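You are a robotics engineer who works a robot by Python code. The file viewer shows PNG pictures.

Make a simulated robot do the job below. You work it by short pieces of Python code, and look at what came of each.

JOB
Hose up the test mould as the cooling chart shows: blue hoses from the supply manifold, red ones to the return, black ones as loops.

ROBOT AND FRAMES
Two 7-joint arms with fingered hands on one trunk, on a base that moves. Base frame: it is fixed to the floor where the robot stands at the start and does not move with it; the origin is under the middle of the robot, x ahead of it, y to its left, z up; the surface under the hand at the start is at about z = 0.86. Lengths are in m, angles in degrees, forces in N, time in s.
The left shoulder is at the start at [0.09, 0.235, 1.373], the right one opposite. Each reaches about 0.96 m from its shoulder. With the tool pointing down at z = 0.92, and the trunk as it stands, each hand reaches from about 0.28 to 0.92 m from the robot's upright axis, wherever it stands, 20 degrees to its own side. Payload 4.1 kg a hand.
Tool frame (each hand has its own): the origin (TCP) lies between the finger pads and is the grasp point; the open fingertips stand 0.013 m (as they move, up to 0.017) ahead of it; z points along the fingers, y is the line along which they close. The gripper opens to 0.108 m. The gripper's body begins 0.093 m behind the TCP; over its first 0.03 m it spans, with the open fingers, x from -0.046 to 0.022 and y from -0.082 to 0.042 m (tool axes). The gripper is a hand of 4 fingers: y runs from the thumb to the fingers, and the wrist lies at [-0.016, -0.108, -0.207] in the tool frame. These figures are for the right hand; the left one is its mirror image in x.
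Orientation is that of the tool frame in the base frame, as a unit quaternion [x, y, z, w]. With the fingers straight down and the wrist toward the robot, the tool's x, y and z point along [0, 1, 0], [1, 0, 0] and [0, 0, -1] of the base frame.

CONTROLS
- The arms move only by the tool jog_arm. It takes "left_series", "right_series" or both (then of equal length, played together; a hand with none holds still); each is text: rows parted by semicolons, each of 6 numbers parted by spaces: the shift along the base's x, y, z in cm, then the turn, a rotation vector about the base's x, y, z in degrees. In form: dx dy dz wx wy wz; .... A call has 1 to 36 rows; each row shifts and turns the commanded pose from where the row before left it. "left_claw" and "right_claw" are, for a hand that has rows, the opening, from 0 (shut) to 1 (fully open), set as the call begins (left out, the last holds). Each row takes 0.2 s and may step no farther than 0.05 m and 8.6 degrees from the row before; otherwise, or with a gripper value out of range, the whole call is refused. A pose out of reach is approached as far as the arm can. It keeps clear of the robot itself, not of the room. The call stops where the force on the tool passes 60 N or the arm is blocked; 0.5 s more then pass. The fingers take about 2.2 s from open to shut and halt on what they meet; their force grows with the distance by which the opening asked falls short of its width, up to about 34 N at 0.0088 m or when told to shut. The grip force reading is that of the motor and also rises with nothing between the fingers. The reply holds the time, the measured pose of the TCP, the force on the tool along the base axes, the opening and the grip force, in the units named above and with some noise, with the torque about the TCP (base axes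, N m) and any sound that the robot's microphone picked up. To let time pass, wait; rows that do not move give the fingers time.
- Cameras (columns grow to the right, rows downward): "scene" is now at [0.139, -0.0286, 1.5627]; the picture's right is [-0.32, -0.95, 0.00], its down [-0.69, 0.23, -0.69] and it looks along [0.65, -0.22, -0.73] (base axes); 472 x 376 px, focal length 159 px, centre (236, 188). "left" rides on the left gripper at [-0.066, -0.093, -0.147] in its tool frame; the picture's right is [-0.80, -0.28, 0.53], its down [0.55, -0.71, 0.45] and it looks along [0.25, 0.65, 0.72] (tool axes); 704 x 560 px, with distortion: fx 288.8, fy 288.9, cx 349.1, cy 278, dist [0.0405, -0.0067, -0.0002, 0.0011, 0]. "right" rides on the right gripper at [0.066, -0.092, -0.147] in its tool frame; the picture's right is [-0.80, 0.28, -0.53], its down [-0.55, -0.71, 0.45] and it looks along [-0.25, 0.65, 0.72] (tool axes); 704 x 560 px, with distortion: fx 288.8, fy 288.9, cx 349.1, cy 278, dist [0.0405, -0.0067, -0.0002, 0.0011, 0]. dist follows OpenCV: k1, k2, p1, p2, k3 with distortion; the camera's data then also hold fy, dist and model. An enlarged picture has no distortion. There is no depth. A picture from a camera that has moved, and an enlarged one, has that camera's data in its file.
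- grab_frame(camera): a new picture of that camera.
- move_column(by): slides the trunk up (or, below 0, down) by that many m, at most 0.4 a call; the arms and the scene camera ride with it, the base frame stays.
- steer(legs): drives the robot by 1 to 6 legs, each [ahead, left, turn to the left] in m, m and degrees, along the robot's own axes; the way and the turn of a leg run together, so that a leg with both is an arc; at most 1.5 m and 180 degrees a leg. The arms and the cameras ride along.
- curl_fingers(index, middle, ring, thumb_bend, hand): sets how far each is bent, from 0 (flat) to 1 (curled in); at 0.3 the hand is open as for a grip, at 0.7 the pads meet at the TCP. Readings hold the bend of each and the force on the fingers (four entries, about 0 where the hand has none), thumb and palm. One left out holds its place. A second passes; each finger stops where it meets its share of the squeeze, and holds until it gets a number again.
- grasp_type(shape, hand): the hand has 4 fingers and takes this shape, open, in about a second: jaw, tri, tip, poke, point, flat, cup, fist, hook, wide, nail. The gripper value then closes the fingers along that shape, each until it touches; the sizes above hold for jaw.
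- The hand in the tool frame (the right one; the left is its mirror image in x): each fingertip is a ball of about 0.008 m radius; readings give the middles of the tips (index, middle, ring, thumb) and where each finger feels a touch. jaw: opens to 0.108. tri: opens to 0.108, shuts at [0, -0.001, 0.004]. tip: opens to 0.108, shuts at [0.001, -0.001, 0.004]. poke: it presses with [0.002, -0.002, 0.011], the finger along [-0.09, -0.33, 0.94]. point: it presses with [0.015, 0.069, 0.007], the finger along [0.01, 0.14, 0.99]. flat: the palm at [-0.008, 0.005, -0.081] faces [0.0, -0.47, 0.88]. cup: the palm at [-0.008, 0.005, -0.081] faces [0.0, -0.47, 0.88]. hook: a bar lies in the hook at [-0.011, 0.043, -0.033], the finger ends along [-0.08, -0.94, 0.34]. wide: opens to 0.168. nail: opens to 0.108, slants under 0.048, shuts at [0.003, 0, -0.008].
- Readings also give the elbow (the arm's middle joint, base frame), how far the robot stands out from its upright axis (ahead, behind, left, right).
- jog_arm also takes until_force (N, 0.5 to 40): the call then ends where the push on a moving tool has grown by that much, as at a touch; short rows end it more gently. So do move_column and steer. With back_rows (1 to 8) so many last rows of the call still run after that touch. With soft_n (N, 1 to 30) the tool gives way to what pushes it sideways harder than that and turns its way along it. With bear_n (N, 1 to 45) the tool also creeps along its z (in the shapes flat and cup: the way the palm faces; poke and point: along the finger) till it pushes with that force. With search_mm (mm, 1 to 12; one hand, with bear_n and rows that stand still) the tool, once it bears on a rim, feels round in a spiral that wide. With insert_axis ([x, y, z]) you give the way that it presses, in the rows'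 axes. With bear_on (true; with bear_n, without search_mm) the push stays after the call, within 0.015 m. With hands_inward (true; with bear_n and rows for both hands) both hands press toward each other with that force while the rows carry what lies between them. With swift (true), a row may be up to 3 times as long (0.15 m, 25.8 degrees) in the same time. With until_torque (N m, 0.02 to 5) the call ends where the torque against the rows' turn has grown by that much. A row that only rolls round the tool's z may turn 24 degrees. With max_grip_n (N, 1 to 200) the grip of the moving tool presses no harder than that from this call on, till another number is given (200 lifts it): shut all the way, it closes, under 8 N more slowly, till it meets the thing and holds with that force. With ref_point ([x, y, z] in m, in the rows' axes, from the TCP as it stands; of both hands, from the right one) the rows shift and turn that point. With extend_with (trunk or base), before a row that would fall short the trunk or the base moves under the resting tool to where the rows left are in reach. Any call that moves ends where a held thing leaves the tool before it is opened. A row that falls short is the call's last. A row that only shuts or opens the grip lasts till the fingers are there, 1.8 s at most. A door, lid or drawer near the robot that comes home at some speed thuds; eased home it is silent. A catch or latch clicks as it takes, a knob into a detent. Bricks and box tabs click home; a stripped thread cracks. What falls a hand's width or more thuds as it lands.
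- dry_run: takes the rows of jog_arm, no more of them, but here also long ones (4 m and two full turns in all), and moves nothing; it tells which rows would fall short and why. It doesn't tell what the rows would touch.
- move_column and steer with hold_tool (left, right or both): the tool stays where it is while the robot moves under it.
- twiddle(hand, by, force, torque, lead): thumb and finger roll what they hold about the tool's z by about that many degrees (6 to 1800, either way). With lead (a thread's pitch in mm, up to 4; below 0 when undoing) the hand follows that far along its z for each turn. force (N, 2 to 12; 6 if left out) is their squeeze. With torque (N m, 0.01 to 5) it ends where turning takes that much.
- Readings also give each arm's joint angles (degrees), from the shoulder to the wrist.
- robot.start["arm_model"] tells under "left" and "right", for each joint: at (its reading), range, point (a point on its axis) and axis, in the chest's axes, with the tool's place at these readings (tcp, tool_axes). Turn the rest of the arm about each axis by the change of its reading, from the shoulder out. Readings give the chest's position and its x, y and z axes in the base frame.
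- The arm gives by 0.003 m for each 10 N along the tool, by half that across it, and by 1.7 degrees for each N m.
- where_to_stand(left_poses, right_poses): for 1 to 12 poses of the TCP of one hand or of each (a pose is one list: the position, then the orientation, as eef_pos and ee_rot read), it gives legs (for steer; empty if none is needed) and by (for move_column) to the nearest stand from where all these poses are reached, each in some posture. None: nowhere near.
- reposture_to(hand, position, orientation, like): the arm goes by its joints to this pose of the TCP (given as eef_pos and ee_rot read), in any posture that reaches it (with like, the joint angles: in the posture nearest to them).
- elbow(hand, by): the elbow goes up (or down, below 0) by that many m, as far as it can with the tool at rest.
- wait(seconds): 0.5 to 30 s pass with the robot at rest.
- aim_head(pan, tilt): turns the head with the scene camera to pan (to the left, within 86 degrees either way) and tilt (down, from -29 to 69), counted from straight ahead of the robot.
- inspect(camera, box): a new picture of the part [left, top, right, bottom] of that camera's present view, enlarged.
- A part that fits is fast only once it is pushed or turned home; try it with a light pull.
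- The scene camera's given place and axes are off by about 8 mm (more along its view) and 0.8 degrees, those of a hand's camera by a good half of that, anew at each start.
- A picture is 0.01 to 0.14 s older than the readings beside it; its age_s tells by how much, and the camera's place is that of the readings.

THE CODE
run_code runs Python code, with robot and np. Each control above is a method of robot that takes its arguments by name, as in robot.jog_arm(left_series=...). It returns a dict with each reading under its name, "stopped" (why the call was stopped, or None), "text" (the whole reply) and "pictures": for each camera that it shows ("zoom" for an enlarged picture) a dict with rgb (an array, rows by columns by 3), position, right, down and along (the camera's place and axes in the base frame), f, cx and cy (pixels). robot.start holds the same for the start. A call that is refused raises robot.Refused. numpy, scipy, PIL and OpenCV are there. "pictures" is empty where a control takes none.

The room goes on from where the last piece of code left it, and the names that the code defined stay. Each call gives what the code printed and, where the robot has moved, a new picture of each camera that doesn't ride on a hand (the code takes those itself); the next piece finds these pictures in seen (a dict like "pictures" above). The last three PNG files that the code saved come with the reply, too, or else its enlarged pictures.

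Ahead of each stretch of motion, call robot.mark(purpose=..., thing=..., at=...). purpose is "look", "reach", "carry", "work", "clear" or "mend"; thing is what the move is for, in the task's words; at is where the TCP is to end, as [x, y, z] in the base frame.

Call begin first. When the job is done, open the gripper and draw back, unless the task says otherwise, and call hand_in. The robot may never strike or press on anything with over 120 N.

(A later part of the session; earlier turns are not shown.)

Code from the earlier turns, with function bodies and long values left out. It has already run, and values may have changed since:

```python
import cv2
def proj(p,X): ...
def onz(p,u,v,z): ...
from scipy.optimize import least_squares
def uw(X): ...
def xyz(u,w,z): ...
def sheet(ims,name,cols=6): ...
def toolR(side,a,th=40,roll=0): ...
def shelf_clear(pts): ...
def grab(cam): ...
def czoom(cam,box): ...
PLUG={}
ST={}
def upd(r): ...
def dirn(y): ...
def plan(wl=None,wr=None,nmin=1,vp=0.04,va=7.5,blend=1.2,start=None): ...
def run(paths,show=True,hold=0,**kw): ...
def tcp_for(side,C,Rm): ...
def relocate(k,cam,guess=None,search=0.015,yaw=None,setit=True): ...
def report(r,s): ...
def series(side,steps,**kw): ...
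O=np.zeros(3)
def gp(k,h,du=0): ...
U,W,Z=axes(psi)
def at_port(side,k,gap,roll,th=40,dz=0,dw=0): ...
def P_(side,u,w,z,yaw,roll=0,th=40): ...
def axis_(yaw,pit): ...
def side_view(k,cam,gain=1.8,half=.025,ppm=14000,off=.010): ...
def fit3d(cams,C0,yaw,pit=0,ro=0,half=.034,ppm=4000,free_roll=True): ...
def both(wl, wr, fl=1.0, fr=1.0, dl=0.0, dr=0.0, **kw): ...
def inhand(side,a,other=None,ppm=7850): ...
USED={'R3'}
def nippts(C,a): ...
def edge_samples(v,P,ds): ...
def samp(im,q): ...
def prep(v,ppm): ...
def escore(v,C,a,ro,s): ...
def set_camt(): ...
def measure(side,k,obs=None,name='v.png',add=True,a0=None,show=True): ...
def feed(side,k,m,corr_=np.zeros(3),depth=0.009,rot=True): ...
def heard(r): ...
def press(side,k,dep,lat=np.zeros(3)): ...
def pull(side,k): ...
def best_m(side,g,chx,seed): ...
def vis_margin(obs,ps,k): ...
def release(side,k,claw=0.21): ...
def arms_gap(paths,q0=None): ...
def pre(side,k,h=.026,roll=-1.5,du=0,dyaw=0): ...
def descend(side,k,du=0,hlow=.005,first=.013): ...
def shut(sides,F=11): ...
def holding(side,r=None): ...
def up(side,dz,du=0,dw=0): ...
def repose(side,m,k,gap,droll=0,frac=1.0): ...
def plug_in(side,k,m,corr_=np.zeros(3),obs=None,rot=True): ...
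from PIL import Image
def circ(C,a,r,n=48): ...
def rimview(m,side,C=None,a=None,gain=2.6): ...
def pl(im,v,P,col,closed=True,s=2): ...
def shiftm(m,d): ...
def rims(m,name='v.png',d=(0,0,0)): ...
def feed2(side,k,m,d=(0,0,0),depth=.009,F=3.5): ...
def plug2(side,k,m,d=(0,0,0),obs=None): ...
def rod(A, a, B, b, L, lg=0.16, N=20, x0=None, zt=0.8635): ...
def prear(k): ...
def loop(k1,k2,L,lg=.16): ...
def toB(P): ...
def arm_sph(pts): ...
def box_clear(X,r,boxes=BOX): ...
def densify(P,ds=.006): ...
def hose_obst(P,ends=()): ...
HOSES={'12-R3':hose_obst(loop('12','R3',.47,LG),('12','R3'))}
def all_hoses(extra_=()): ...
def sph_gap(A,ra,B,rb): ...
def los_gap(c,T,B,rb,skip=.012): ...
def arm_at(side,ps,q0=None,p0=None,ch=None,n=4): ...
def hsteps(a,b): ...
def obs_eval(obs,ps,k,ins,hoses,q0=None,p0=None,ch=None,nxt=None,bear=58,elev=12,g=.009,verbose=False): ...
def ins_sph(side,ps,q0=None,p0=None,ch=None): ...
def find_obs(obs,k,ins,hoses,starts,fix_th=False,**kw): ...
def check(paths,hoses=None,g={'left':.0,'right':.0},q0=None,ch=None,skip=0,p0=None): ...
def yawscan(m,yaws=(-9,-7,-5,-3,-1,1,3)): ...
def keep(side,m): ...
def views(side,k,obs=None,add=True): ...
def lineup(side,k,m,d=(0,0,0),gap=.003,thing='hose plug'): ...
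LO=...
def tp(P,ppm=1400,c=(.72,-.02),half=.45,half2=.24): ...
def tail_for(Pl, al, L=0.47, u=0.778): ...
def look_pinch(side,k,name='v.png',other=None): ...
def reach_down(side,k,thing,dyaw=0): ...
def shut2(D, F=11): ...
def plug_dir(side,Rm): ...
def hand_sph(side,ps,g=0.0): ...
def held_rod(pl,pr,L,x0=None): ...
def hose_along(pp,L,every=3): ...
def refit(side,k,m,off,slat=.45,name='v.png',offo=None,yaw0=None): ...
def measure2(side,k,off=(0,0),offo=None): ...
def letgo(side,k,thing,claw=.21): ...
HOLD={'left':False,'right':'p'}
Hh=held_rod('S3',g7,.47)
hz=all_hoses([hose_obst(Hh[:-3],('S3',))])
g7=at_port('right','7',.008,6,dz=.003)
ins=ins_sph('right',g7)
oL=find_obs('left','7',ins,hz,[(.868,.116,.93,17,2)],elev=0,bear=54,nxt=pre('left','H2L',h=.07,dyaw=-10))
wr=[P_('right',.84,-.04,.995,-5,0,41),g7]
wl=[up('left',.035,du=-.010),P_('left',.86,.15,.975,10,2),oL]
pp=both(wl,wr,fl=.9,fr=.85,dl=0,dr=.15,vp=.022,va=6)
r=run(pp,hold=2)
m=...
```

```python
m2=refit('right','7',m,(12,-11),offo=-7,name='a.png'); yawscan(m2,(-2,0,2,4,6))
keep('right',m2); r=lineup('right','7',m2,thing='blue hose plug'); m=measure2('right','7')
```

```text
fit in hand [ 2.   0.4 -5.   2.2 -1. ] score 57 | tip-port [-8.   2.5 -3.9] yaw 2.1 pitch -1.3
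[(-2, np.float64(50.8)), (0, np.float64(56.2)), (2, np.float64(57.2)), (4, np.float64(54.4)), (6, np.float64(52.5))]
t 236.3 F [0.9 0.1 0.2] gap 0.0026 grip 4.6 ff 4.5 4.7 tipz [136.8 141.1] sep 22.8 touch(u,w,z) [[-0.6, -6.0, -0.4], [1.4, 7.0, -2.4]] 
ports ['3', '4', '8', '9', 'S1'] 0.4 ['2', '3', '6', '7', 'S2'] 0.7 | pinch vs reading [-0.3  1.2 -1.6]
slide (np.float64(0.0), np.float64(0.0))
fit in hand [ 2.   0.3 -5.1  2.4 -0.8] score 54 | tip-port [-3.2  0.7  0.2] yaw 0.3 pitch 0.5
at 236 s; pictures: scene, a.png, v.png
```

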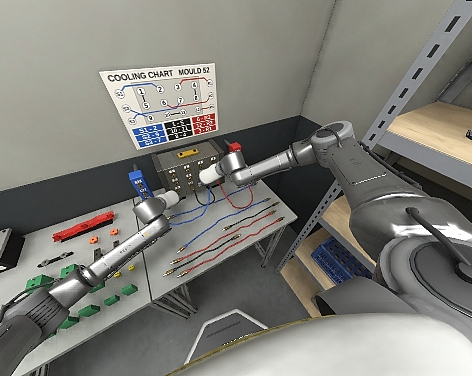

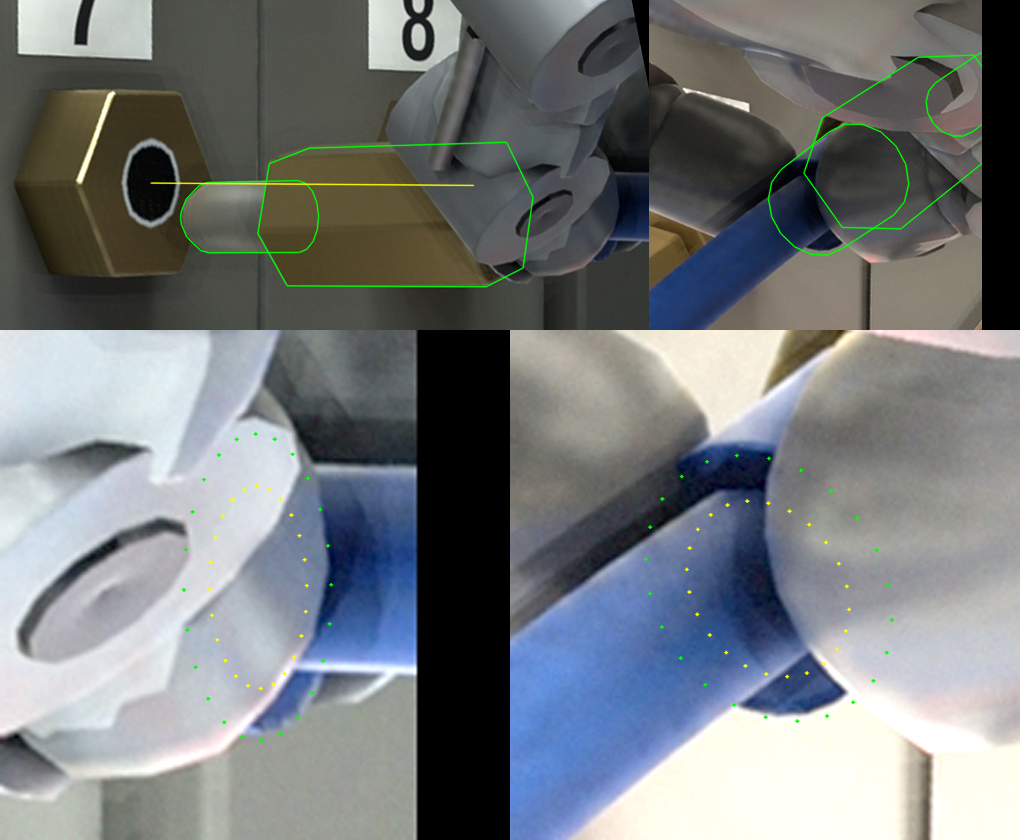

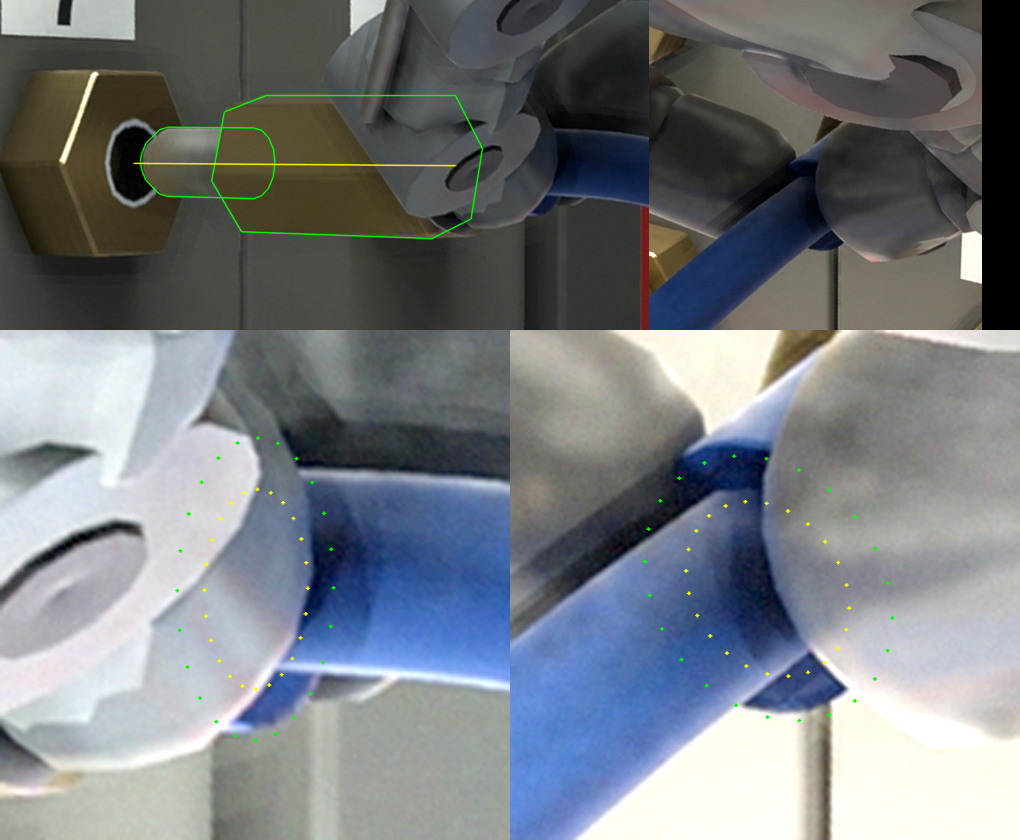

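```python
def plug2(side,k,m,d=(0,0,0),obs=None,lat=-.001):
    obs=obs or ('left' if side=='right' else 'right')
    r,dep=feed2(side,k,m,d); ims=[side_view(k,obs,half=.025,ppm=7000,off=.015,gain=1.4)['vis']]; ok=False
    if dep>0.0042 and holding(side):
        r=press(side,k,dep,lat=Z*lat)
        if any('snap' in l for l in heard(r)): r=pull(side,k); ok=True
        ims.append(side_view(k,obs,half=.025,ppm=7000,off=.015,gain=1.4)['vis'])
    sheet(ims,'v.png',2); return ok
ok=plug2('right','7',m,(0,-.3,0),lat=-.0012); print(ok)
```

```text
t 238.4 F [-1.1 -0.6  0.5] gap 0.003 grip 6.5 ff 6.0 6.2 tipz [135.8 140. ] sep 22.8 touch(u,w,z) [[0.6, -5.7, 0.5], [3.2, 7.2, -2.7]] stopped in row 7 (right hand): the force on the tool changed by as much as was asked; the commanded pose now lies on the row's line, as far along as the tool got
depth mm 6.6 []
t 241.5 F [-17.8  -0.5   4.5] gap 0.005 grip 25.4 ff 26.4 34.7 tipz [136.8 138.9] sep 20.1 touch(u,w,z) [[5.9, -4.1, -3.5], [8.2, 4.2, -4.7]] 
['heard: snap'] pinch-port [-32.3   0.2   4.2]
t 243.2 F [5.6 0.1 3.8] gap 0.0017 grip 24.6 ff 20.0 20.4 tipz [136.6 140.1] sep 19.0 touch(u,w,z) [[4.1, -5.2, -3.1], [4.9, 2.7, -6.8]] 
[] moved back 0.6 pinch-port [-32.9  -0.9   5.2]
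True
at 243 s; pictures: scene, v.png
```

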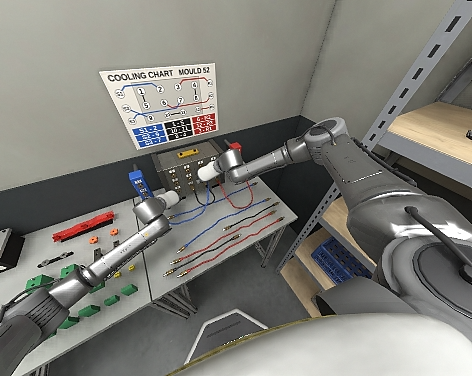

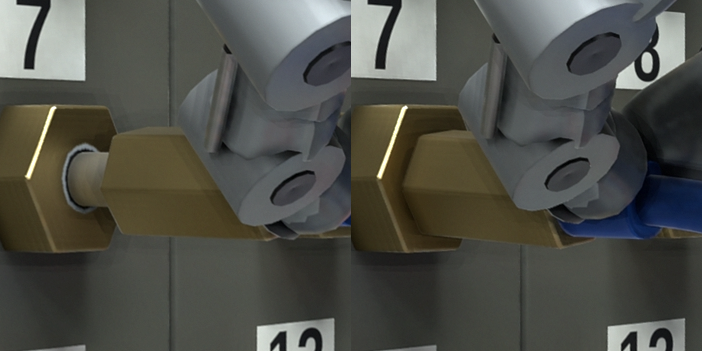

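```python
HOSES['S3-7']=hose_obst(LO['S3-7'],('S3','7'))
fs=czoom('scene',[130,150,290,277]); fl=grab('left'); fr=grab('right'); ims=[]
def overlay(f,curves,s=1):
    im=cv2.resize(f['rgb'],None,fx=s,fy=s) if s!=1 else f['rgb'].copy()
    for P in curves:
        Xs=toB(P); Xs=Xs[(Xs-f['position'])@f['along']>.04]
        if len(Xs):
            for q in np.atleast_2d(proj(f,Xs)):
                if np.abs(q).max()<3000: cv2.circle(im,(int((q[0]+.5)*s),int((q[1]+.5)*s)),2,(0,255,0),-1)
    return im
Image.fromarray(np.hstack([overlay(f,[LO['S3-7']]) for f in (fl,fr)])).save('v.png'); Image.fromarray(overlay(fs,[LO['S3-7']],2)).save('s.png')
v1=relocate('H4L','scene',guess=xyz(.65,.135,.8674),search=.025,yaw=100); v2_=relocate('H2L','scene',search=.012)
```

```text
H4L scene [0.6472 0.1361 0.8674] 105.68066450903063 0.985
H2L scene None None 0
at 243 s; pictures: v.png, s.png
```

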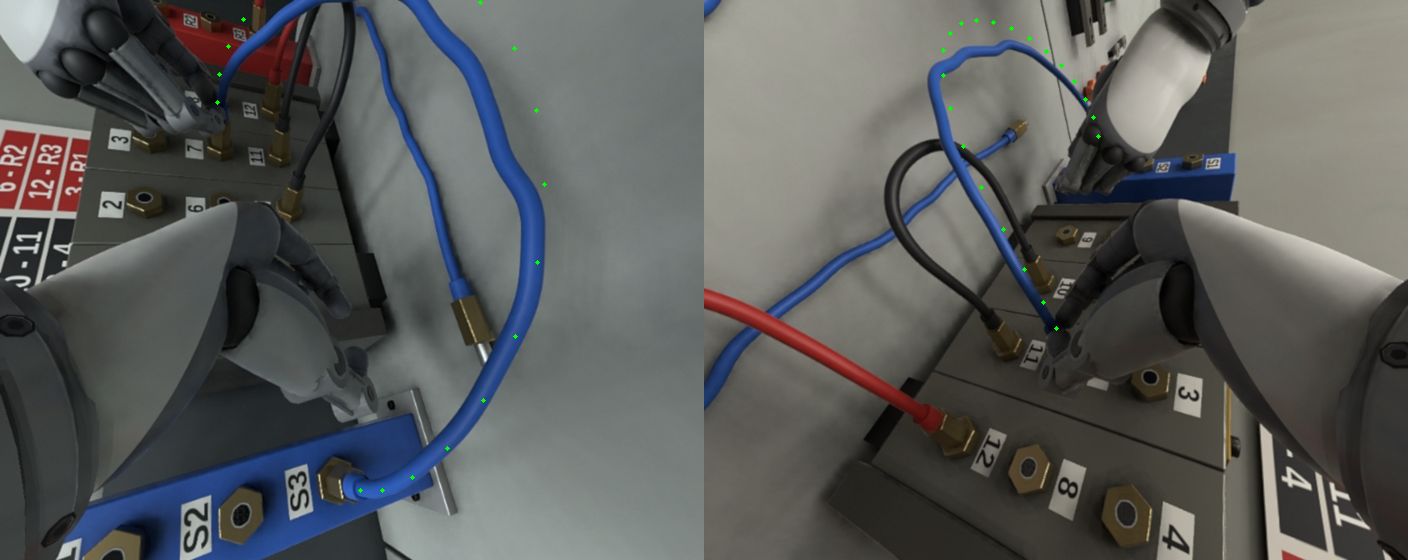

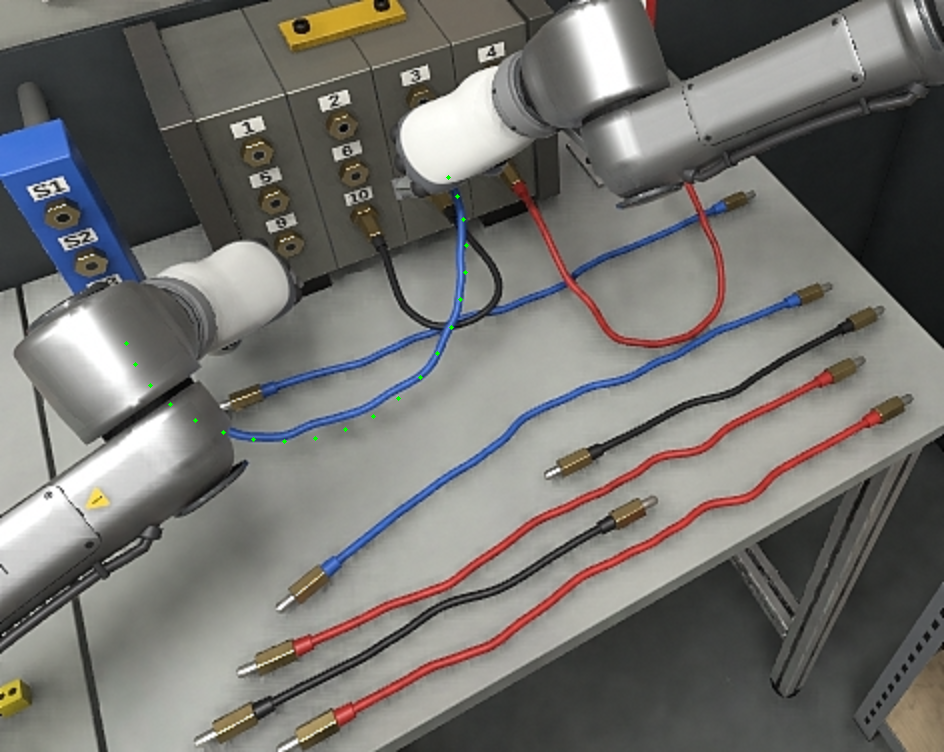

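```python
from scipy.ndimage import distance_transform_edt as edt, maximum_filter
def colmask(im,col):
    im=cv2.GaussianBlur(im,(0,0),.8).astype(np.float32); r_,g_,b_=im[...,0],im[...,1],im[...,2]
    if col=='blue': return (b_>1.45*r_+8)&(b_>1.2*g_)
    if col=='red': return (r_>1.7*g_+8)&(r_>1.7*b_)
    return im.max(2)<60
def ridge_dt(im,col):
    M=colmask(im,col); d=cv2.GaussianBlur(edt(M).astype(np.float32),(0,0),1.); lap=cv2.Laplacian(d,cv2.CV_32F,ksize=1)
    return edt(~(M&(lap<-.3))).astype(np.float32)
def fit_curve(P0,col,pics,sig=.004):
    DT=[ridge_dt(f['rgb'],col) for f in pics]; n=len(P0); t=np.linspace(0,1,n); Bs=np.stack([np.sin(np.pi*t*j)*np.sin(np.pi*t) for j in range(1,7)],1)
    def cur(x): return P0+Bs@x.reshape(6,3)/100
    L0=np.linalg.norm(np.diff(P0,axis=0),axis=1).sum()
    def res(x):
        P=cur(x); Pd=np.stack([np.interp(np.linspace(0,1,60),t,P[:,i]) for i in range(3)],1); X=toB(Pd); r=[]
        for f,D in zip(pics,DT):
            dep=(X-f['position'])@f['along']; q=proj(f,X); ok=(dep>.04)&(q[:,0]>2)&(q[:,1]>2)&(q[:,0]<D.shape[1]-3)&(q[:,1]<D.shape[0]-3)
            e=np.where(ok,samp(D,np.nan_to_num(np.clip(q,0,2000)))*np.abs(dep)/f['f'],.006)/sig; r.append(np.sqrt(np.log1p(e*e)))
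        return np.r_[np.concatenate(r),x*.35,(np.linalg.norm(np.diff(P,axis=0),axis=1).sum()-L0)/.004]
    x=np.zeros(18)
    for sig in (.015,.007,.003): x=least_squares(res,x,diff_step=None,jac='3-point',x_scale=1.,max_nfev=40).x
    return cur(x)
Pa=fit_curve(LO['S3-7'],'blue',[fl,fr,fs]); print(np.round(Pa[::2],3).tolist())
Image.fromarray(np.hstack([overlay(f,[Pa]) for f in (fl,fr)]+[cv2.resize(overlay(fs,[Pa],2),(703,560))])).save('v.png')
X0=onz(fl,470,320,.8674); print(uw(X0),uw(onz(fs,121.5,199,.8674)))
v1=relocate('H2L','left',guess=X0,search=.008,yaw=90,setit=False); v1=relocate('H2L','scene',guess=X0,search=.008,yaw=90,setit=False)
```

```text
[[0.875, 0.199, 0.94], [0.806, 0.171, 0.923], [0.765, 0.14, 0.906], [0.769, 0.141, 0.906], [0.756, 0.108, 0.902], [0.75, 0.031, 0.904], [0.753, -0.011, 0.918], [0.755, -0.024, 0.931], [0.792, -0.055, 0.954], [0.837, -0.081, 0.982], [0.875, -0.085, 0.995]]
[0.8349 0.1322 0.8674] [0.833  0.1357 0.8674]
H2L left [0.8343 0.133  0.8674] 87.12976379646625 0.965
H2L scene [0.8327 0.1332 0.8674] 87.2346200662458 0.987
at 243 s; pictures: none, as the robot has not moved
```

```python
Image.fromarray(np.hstack([overlay(f,[densify(Pa,.015)]) for f in (fl,fr)])).save('v.png')
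PLUG['H2L']=[xyz(.8335,.1331,.8674),87.2]; HOSES['S3-7']=hose_obst(Pa,('S3','7')); HOLD={'left':False,'right':False}
for dy in (0,-4,-8,-12):
    X,r_=hand_sph('left',pre('left','H2L',h=.009,dyaw=dy),.009); H=all_hoses(); d=(np.linalg.norm(X[:,None]-H[0][None],axis=2)-r_[:,None]-H[1]).min(1); print(dy,np.round(np.sort(d)[:3],3),np.argsort(d)[:3])
gH2=pre('left','H2L',h=.024,dyaw=-5)
wl=[P_('left',.855,.125,.945,40,0),P_('left',.835,.112,.925,76,-1.5),gH2]
wr=[up('right',.035,du=-.005),P_('right',.86,-.095,1.04,-15,4)]
pp=both(wl,wr,fl=.9,fr=.6,dl=.1,vp=.025,va=7); Q=check(pp,g={'left':.009,'right':.009},skip=3)
```

```text
0 [0.001 0.016 0.018] [17 12 13]
-4 [0.009 0.015 0.016] [17 12 13]
-8 [0.013 0.013 0.018] [12 13 17]
-12 [0.011 0.012 0.027] [13 12 17]
13 rows {'l box': (0.021, 12), 'l tab': (0.025, 13), 'l -err': (-0.0, 13), 'l marg': (23.659, 13), 'r box': (0.02, 0), 'r tab': (0.133, 0), 'r -err': (-0.0, 13), 'r marg': (40.245, 2), 'shelf': (-0.013, 8), 'arms': (0.059, 13), 'l hose': (0.014, 13), 'r hose': (0.018, 3)}
{'left': [35, 1, -48, 62, -27, -89, 44], 'right': [72, 50, -95, 98, 31, -22, 3]}
at 243 s; pictures: v.png
```

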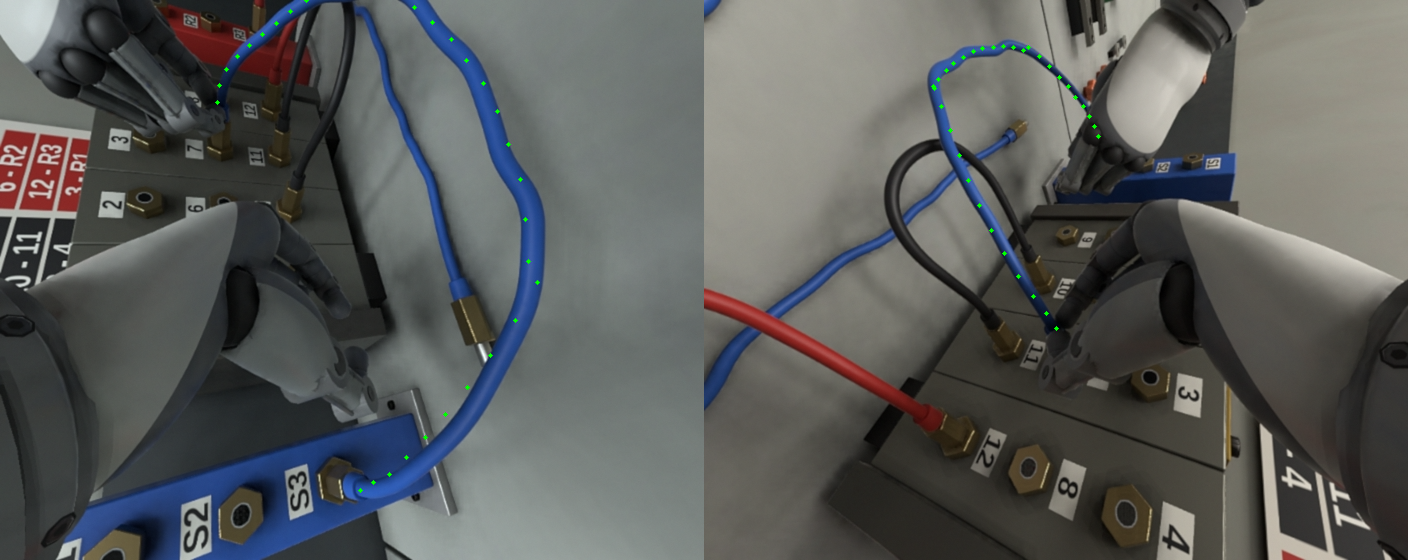

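```python
Pa[:5]=LO['S3-7'][:5]; HOSES['S3-7']=hose_obst(Pa,('S3','7'))
letgo('right','7','blue hose plug')
wr=[up('right',.032,du=.0,dw=.012)]
pp=both(wl,wr,fl=.95,fr=.4,dl=.05,vp=.025,va=7); Q=check(pp,g={'left':.009,'right':.009},skip=3)
robot.mark(purpose='reach',thing='blue hose, left plug',at=[float(x) for x in pre('left','H2L',h=.009,dyaw=-5)[0]])
r=run(pp,max_grip_n=11,left_claw=.21)
if not r['stopped']: r=descend('left','H2L'); VS=look_pinch('left','H2L')
```

```text
t 244.3 F [0.2 0.3 1. ] gap 0.0224 grip 0.1 ff 0.0 0.0 tipz [133.1 140. ] sep 39.5 touch(u,w,z) [None, None] 
13 rows {'l box': (0.021, 12), 'l tab': (0.025, 13), 'l -err': (-0.0, 13), 'l marg': (23.851, 13), 'r box': (0.021, 13), 'r tab': (0.131, 0), 'r -err': (-0.0, 13), 'r marg': (38.828, 13), 'shelf': (0.021, 1), 'arms': (0.054, 10), 'l hose': (0.014, 13), 'r hose': (0.013, 3)}
{'left': [35, 1, -48, 62, -26, -88, 44], 'right': [81, 45, -108, 90, 39, -5, -6]}
t 247.5 stopped None ["left joints allow a turn about the tool's z of: [110.0, -40.0]", "right joints allow a turn about the tool's z of: [70.0, -30.0]"]
  left uwz [0.8346 0.1165 0.8774] F [-0.4  0.  -0.7] gap 0.0232 grip 0.1 q [ 35   1 -47  63 -27 -89  43] elb [0.495 0.274 1.053]
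  right uwz [ 0.885  -0.0758  1.0245] F [-0.9 -0.  -0.2] gap 0.0232 grip 0.1 q [  80   46 -107   91   38   -7   -5] elb [ 0.507 -0.339  1.361]
t 249.4 F [ 0.4 -0.   1. ] gap 0.0232 grip 0.0 ff 0.4 0.0 tipz [ 8.8 10.9] sep 40.8 touch(u,w,z) [[-2.6, 3.0, -8.8], None] stopped in row 7 (left hand): the force on the tool changed by as much as was asked; the commanded pose now lies on the row's line, as far along as the tool got
tips mid vs aim: along 0.3 left -1.3 up 9.7
at 249 s; pictures: scene, v.png
```

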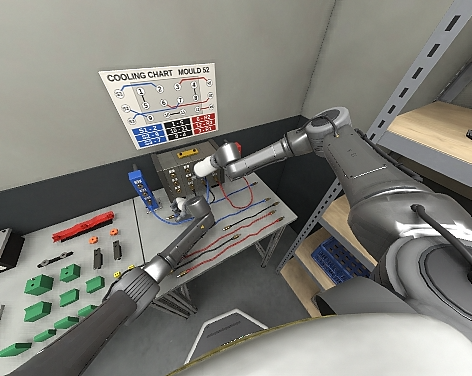

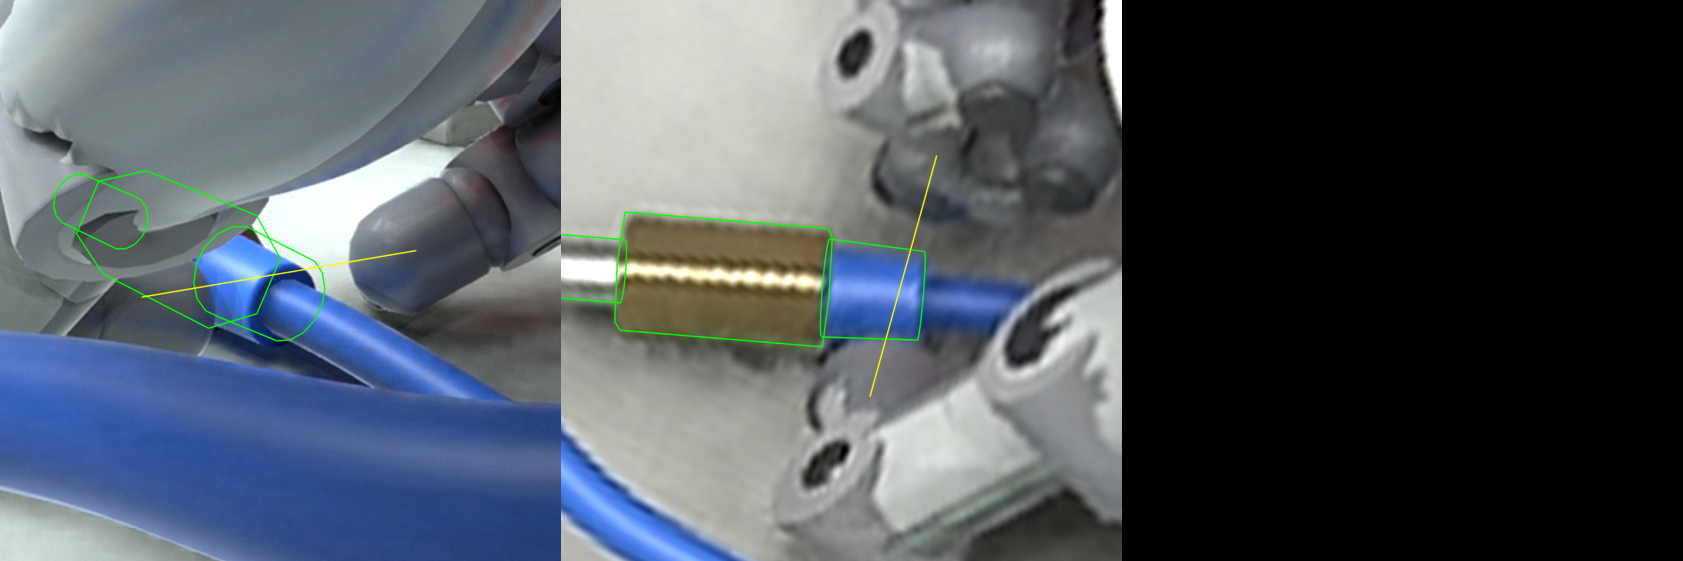

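```python
def shut2(D,F=11):
    ser={}
    for s,(k,f,l) in D.items():
        a=dirn(PLUG[k][1]); d=(a*f+np.cross(Z,a)*l)/10; ser[s+'_series']='%.3f %.3f 0 0 0 0;0 0 0 0 0 0;0 0 0 0 0 0;0 0 0 0 0 0'%(d[0],d[1]); ser[s+'_claw']=0
    r=upd(robot.jog_arm(**ser,max_grip_n=F))
    if min(min(r[s+'_finger forces'][0],r[s+'_finger forces'][4]) for s in D)<3.5: r=upd(robot.jog_arm(**{s+'_series':'0 0 0 0 0 0;0 0 0 0 0 0' for s in D}))
    for s in D: report(r,s); print('holding',holding(s)); HOLD[s]='p'
    return r
r=shut2({'left':('H2L',-.7,1.0)}); VS=look_pinch('left','H2L')
```

```text
t 250.6 F [ 0.5 -0.1  2.6] gap 0.0073 grip 7.9 ff 4.3 5.8 tipz [9.1 9.9] sep 20.6 touch(u,w,z) [[-4.4, 1.0, -1.2], [5.7, 3.6, -2.5]] 
holding True
tips mid vs aim: along -2.4 left 0.6 up 9.3
at 251 s; pictures: scene, v.png
```

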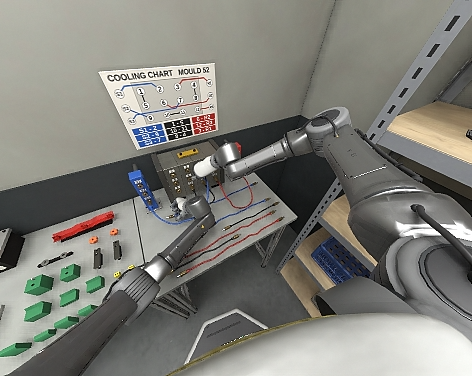

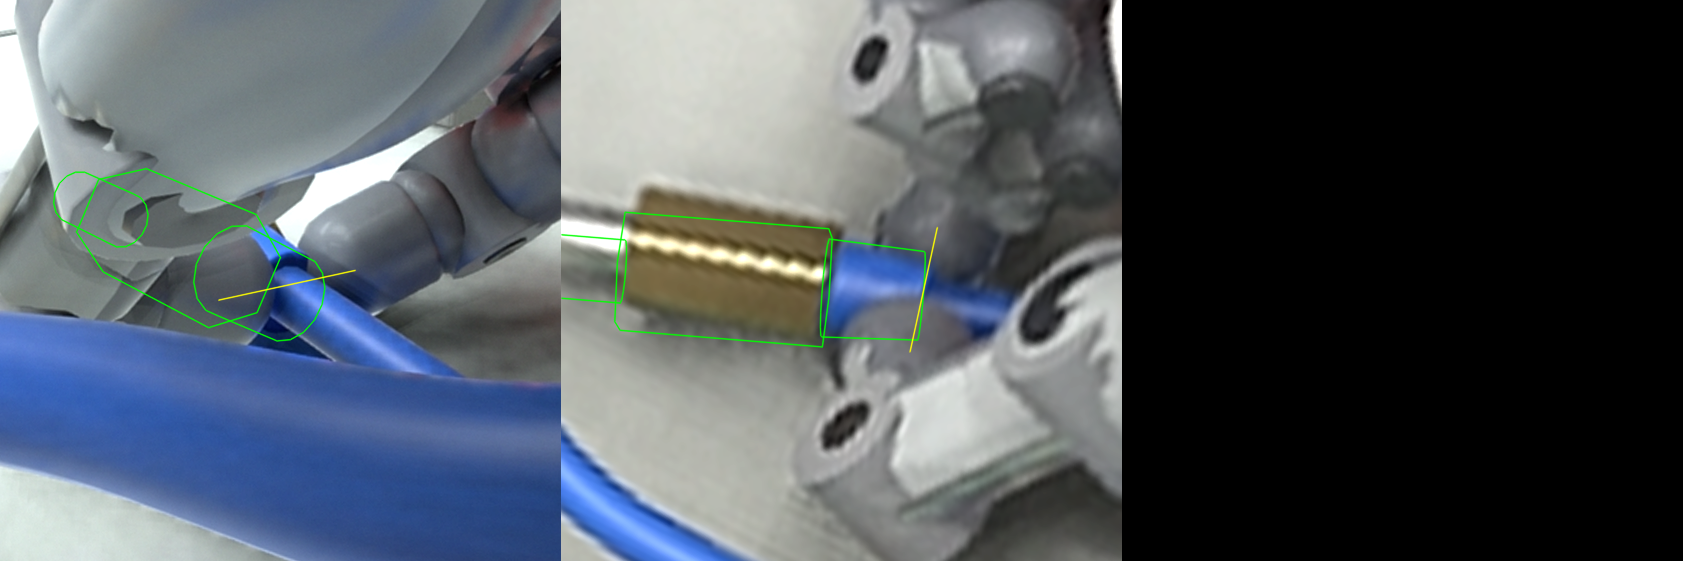

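```python
for (w_,z_) in ((.39,1.14),(.38,1.14),(.40,1.13)):
    al=uw(axis_(68,24)); o,P=tail_for(np.array([.83,w_,z_]),al,u=.825); print(w_,z_,[(a,float(b)) for a,b in o])
gl=P_('left',.83,.395,1.135,68,0,th=62)
wl=[up('left',.03),P_('left',.828,.135,.96,82,0,42),P_('left',.822,.25,1.04,76,0,52),gl]
wr=[P_('right',.87,-.02,1.03,-12,2),P_('right',.845,0.03,1.02,-45,-1),P_('right',.83,.04,.985,-76,-2),P_('right',.825,.04,.93,-88,-1.5)]
pp=both(wl,wr,fl=.9,fr=.7,dl=0,dr=.3,vp=.028,nmin=24); Q=check(pp,g={'left':0,'right':.009})
X,r_=hand_sph('right',P_('right',.825,.035,.869,-90,-1.5),.009); H=all_hoses(); d=(np.linalg.norm(X[:,None]-H[0][None],axis=2)-r_[:,None]-H[1]).min(1); print(np.round(np.sort(d)[:3],3),np.argsort(d)[:3])
```

```text
0.39 1.14 [(-0.02, 20.43), (0, 5.98), (0.02, 0.68), (0.04, 0.04), (0.06, -0.17)]
0.38 1.14 [(-0.02, 12.73), (0, 1.93), (0.02, 0.25), (0.04, -0.09), (0.06, -0.24)]
0.4 1.13 [(-0.02, 23.23), (0, 7.87), (0.02, 0.85), (0.04, 0.07), (0.06, -0.16)]
24 rows {'l box': (0.029, 1), 'l tab': (0.011, 0), 'l -err': (-0.0, 24), 'l marg': (10.664, 13), 'l hose': (0.011, 0), 'r box': (0.021, 0), 'r tab': (0.07, 24), 'r -err': (-0.0, 24), 'r marg': (24.171, 24), 'r hose': (0.02, 8), 'shelf': (0.022, 8), 'arms': (0.035, 16)}
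{'left': [26, 39, -35, 117, -20, -99, 1], 'right': [55, 4, -79, 67, 3, -91, 55]}
[0.014 0.014 0.031] [13 12 15]
at 251 s; pictures: none, as the robot has not moved
```

```python
pp=both(wl,wr,fl=.85,fr=.68,dl=0,dr=.32,vp=.028,nmin=25)
robot.mark(purpose='carry',thing='blue hose, drawn out from under the loops so that the right hand can take its other plug',at=[float(x) for x in gl[0]])
r=run(pp,hold=1); report(r,'left'); print(holding('left'))
fs=czoom('scene',[100,150,280,293]); fr=grab('right')
Image.fromarray(np.hstack([cv2.resize(fs['rgb'],(703,560)),fr['rgb']])).save('v.png')
```

```text
t 256.8 stopped None ["left joints allow a turn about the tool's z of: [220.0, -40.0]", "right joints allow a turn about the tool's z of: [40.0, -100.0]"]
  left uwz [0.8323 0.4036 1.1328] F [-0.3 -0.9 -1. ] gap 0.0035 grip 5.4 q [  26   38  -34  118  -21 -100    1] elb [0.497 0.534 1.095]
  right uwz [0.8263 0.0344 0.9253] F [-0.2 -0.   0.3] gap 0.0232 grip 0.1 q [ 55   4 -79  68   4 -92  55] elb [ 0.505 -0.118  1.139]
t 256.8 F [-0.3 -0.9 -1. ] gap 0.0035 grip 5.4 ff 4.4 4.6 tipz [273.6 274.7] sep 20.8 touch(u,w,z) [[-2.8, 2.0, -1.7], [5.7, 0.5, -1.1]] 
True
at 257 s; pictures: scene, v.png
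```

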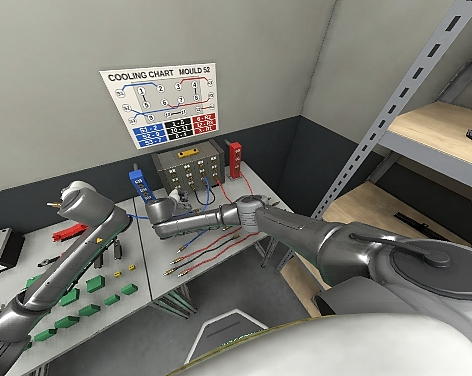

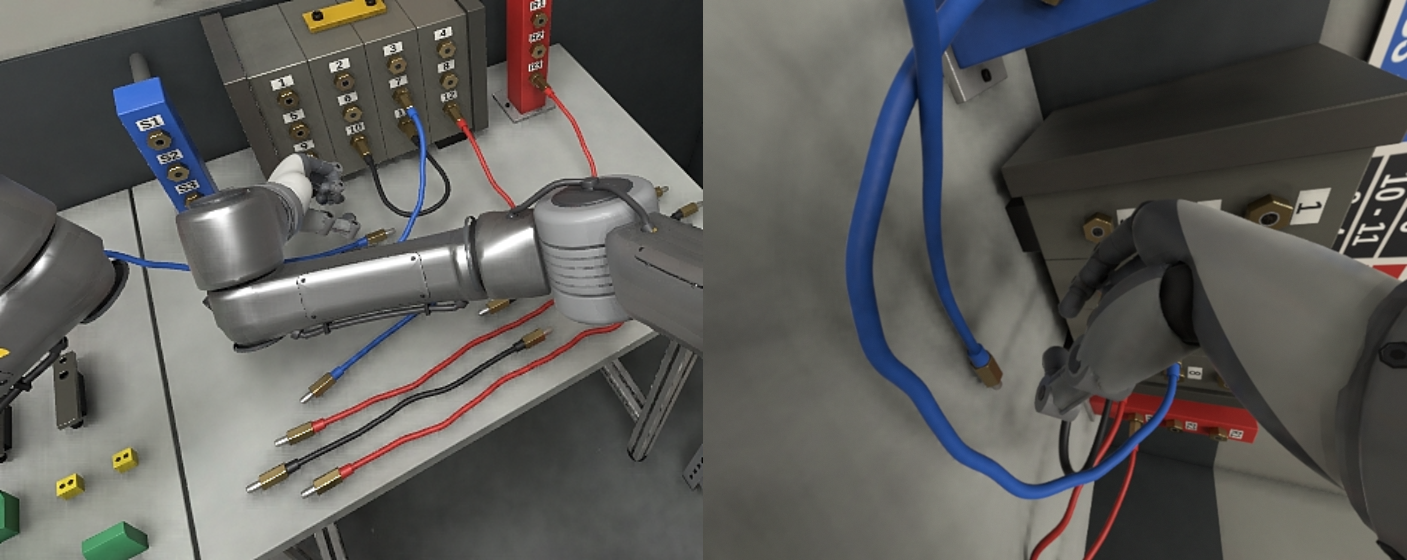

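```python
X0=onz(fr,988-703,372,.868); print(uw(X0))
v1=relocate('H2R','right',guess=X0,search=.01,yaw=-90); v1=relocate('H2R','scene',search=.006,setit=False)
C,yaw,pit,ims=fit3d(['right','scene'],PLUG['H2R'][0],PLUG['H2R'][1],0)
ims.append(cv2.resize(overlay(fr,[densify(Pa,.015)]),(514,409)))
sheet([i[:409,:409] for i in ims],'v.png',3)
for dy in (0,4,8):
    X,r_=hand_sph('right',pre('right','H2R',h=.009,dyaw=dy),.009); H=all_hoses(); d=(np.linalg.norm(X[:,None]-H[0][None],axis=2)-r_[:,None]-H[1]).min(1); print(dy,np.round(np.sort(d)[:3],3),np.argsort(d)[:3])
```

```text
[0.8071 0.0102 0.868 ]
H2R right [0.8084 0.0121 0.868 ] -90.73142203037924 0.897
H2R scene None None 0
fit [ 0.8268 -0.3602  0.8674] yaw -90.3 pitch 0.0 roll 0 cost 0.000
0 [-0.025 -0.017 -0.007] [13 14  7]
4 [-0.027 -0.016 -0.008] [13 14  7]
8 [-0.026 -0.015 -0.01 ] [13 14  7]
at 257 s; pictures: v.png
```

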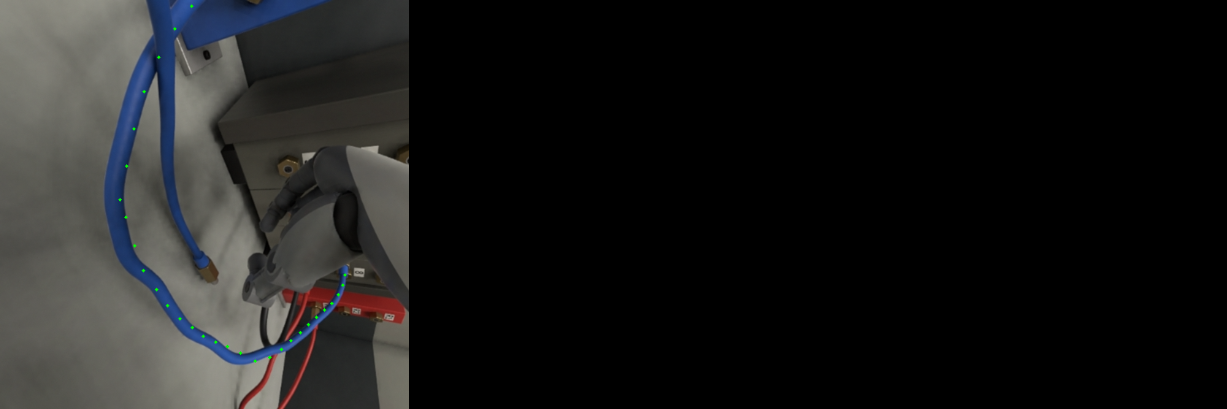

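```python
PLUG['H2R']=[xyz(.8084,.0121,.8674),-90.7]
v1=relocate('H2R','scene',search=.006,setit=False)
C,yaw,pit,ims=fit3d(['right','scene'],PLUG['H2R'][0],PLUG['H2R'][1],0)
sheet([i[:409,:409] for i in ims],'v.png',3)
for dy in (-4,0,4,8):
    X,r_=hand_sph('right',pre('right','H2R',h=.009,dyaw=dy),.009); H=all_hoses(); d=(np.linalg.norm(X[:,None]-H[0][None],axis=2)-r_[:,None]-H[1]).min(1); print(dy,np.round(np.sort(d)[:3],3),np.argsort(d)[:3])
```

```text
H2R scene [0.8101 0.0114 0.8674] -93.53176227110845 0.956
fit [0.8089 0.0123 0.868 ] yaw -87.0 pitch -6.6 roll 7 cost 0.074
-4 [0.001 0.002 0.022] [12 13 11]
0 [-0.001  0.     0.022] [12 13 11]
4 [-0.002 -0.001  0.022] [12 13 11]
8 [-0.003 -0.002  0.022] [13 12 11]
at 257 s; pictures: v.png
```

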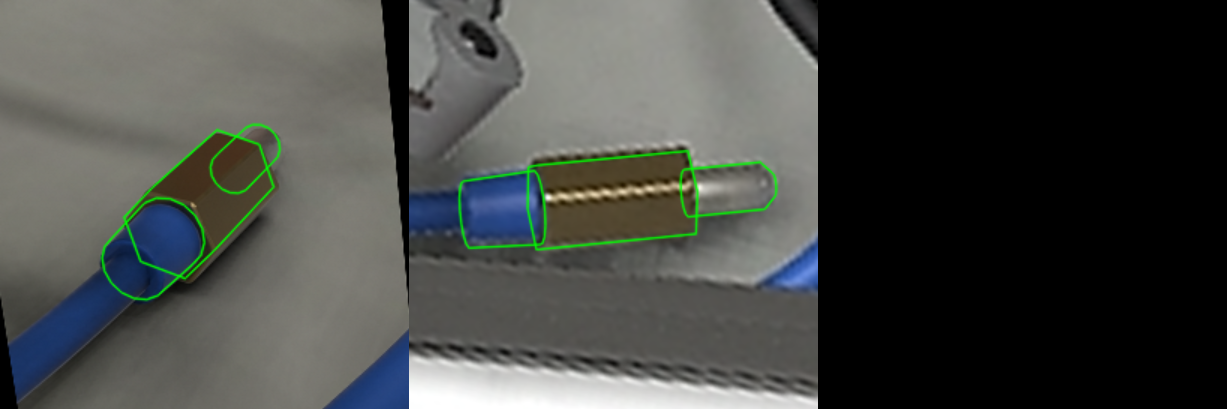

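```python
PLUG['H2R']=[xyz(.8090,.0121,.8674),-89.]; BACK=.0222
g=tcp_for('right',gp('H2R',.022),toolR('right',dirn(-90),35,-1.5))
pp=plan(wr=[P_('right',.815,.036,.90,-90,-1.5,36),g],vp=.02); check(pp,g={'left':0,'right':.009})
robot.mark(purpose='reach',thing='blue hose, right plug',at=[float(x) for x in g[0]-Z*.012])
r=run(pp,show=False,max_grip_n=11); r=descend('right','H2R'); VS=look_pinch('right','H2R')
```

```text
5 rows {'r box': (0.026, 0), 'r tab': (0.024, 5), 'r -err': (-0.0, 5), 'r marg': (23.885, 0), 'r hose': (-0.003, 5), 'shelf': (0.23, 5), 'arms': (0.061, 0)}
{'right': [50, 5, -79, 66, 2, -86, 60]}
t 259.9 F [-0.4 -0.1  1.8] gap 0.0234 grip 0.1 ff 0.3 0.5 tipz [7.4 9.7] sep 40.1 touch(u,w,z) [None, [5.6, -0.7, -10.0]] stopped in row 6 (right hand): the force on the tool changed by as much as was asked; the commanded pose now lies on the row's line, as far along as the tool got
tips mid vs aim: along -1.0 left -0.7 up 8.3
at 260 s; pictures: scene, v.png
```

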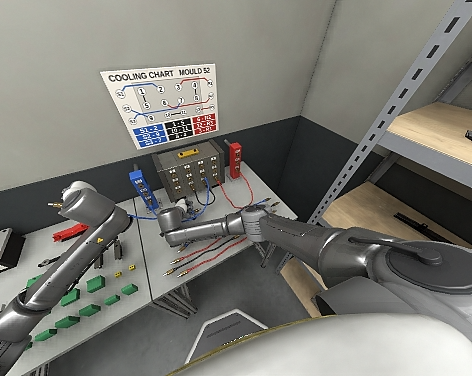

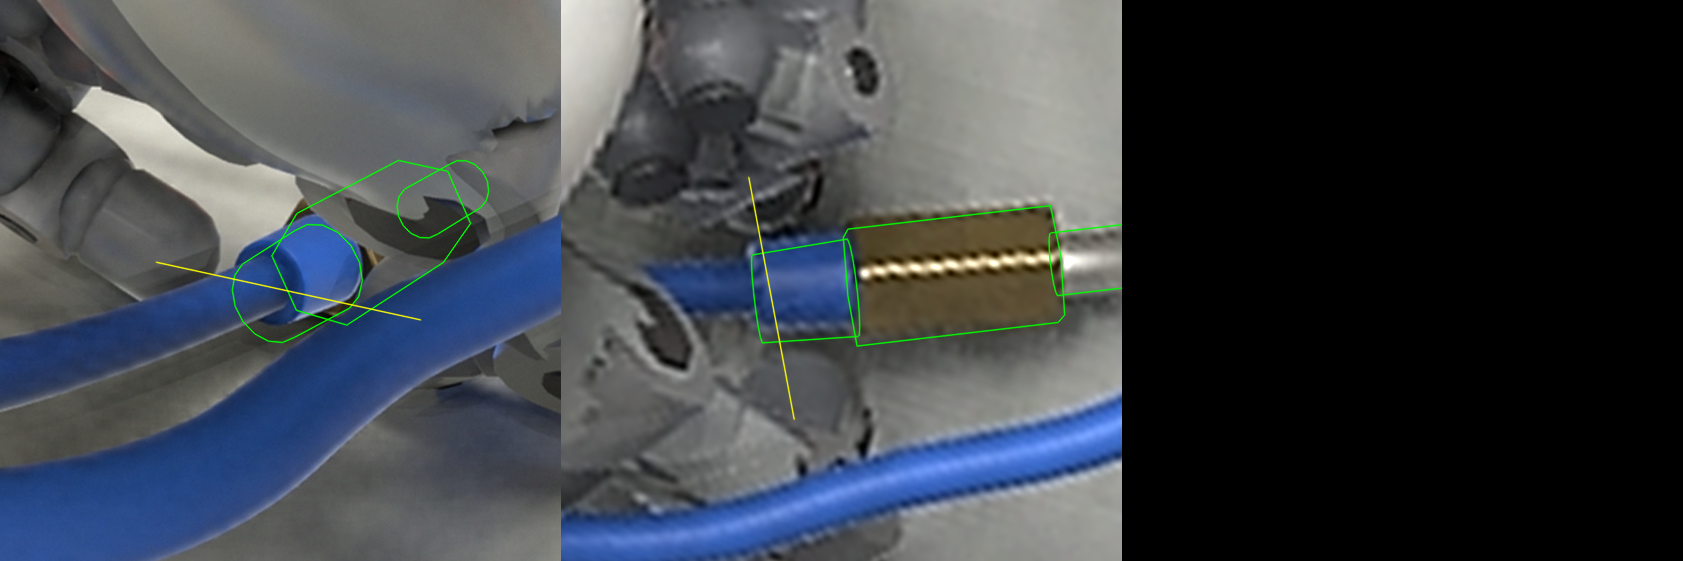

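```python
r=shut2({'right':('H2R',1.2,1.0)}); VS=look_pinch('right','H2R')
gL=at_port('left','S2',.008,0,dz=.003); g9=at_port('right','9',.008,2,dz=.001)
ins=ins_sph('left',gL); Hh=held_rod(gL,P_('right',.84,.03,1.02,0,0),.47)
pm=P_('right',.83,.04,.99,-20,0); qm=arm_at('right',pm,n=10)[0]; HOLD['right']='p'
oR=find_obs('right','S2',ins,all_hoses([hose_obst(Hh[2:-4])]),[(.84,.03,1.01,-5,-10),(.84,.04,.99,0,-5)],elev=4,bear=54,q0=qm,p0=pm,nxt=g9)
```

```text
t 261.1 F [ 0.7 -0.1  2.4] gap 0.0063 grip 10.9 ff 7.7 6.7 tipz [8.  9.9] sep 24.2 touch(u,w,z) [[-4.8, -2.9, -1.9], [7.2, -5.0, -2.8]] 
holding True
tips mid vs aim: along 0.5 left 0.9 up 8.7
[  0.842   0.008   1.002 -10.842  -3.723  48.127]
cost 3.9 px 21 bear 49 elev 7 D 0.35 | box 0.022 hose 0.047 other 0.081 shelf 0.024 los 0.027 0.027 | err 0.000 marg 51 steps 3.7 q [ 58  40 -86  93  -1 -22  19]
[  0.842   0.042   1.026  -1.54  -12.907  51.616]
cost 4.2 px 22 bear 50 elev 7 D 0.33 | box 0.022 hose 0.057 other 0.056 shelf 0.029 los 0.027 0.027 | err 0.000 marg 54 steps 5.8 q [ 53  38 -78  90  -7  -8  17]
at 261 s; pictures: scene, v.png
```

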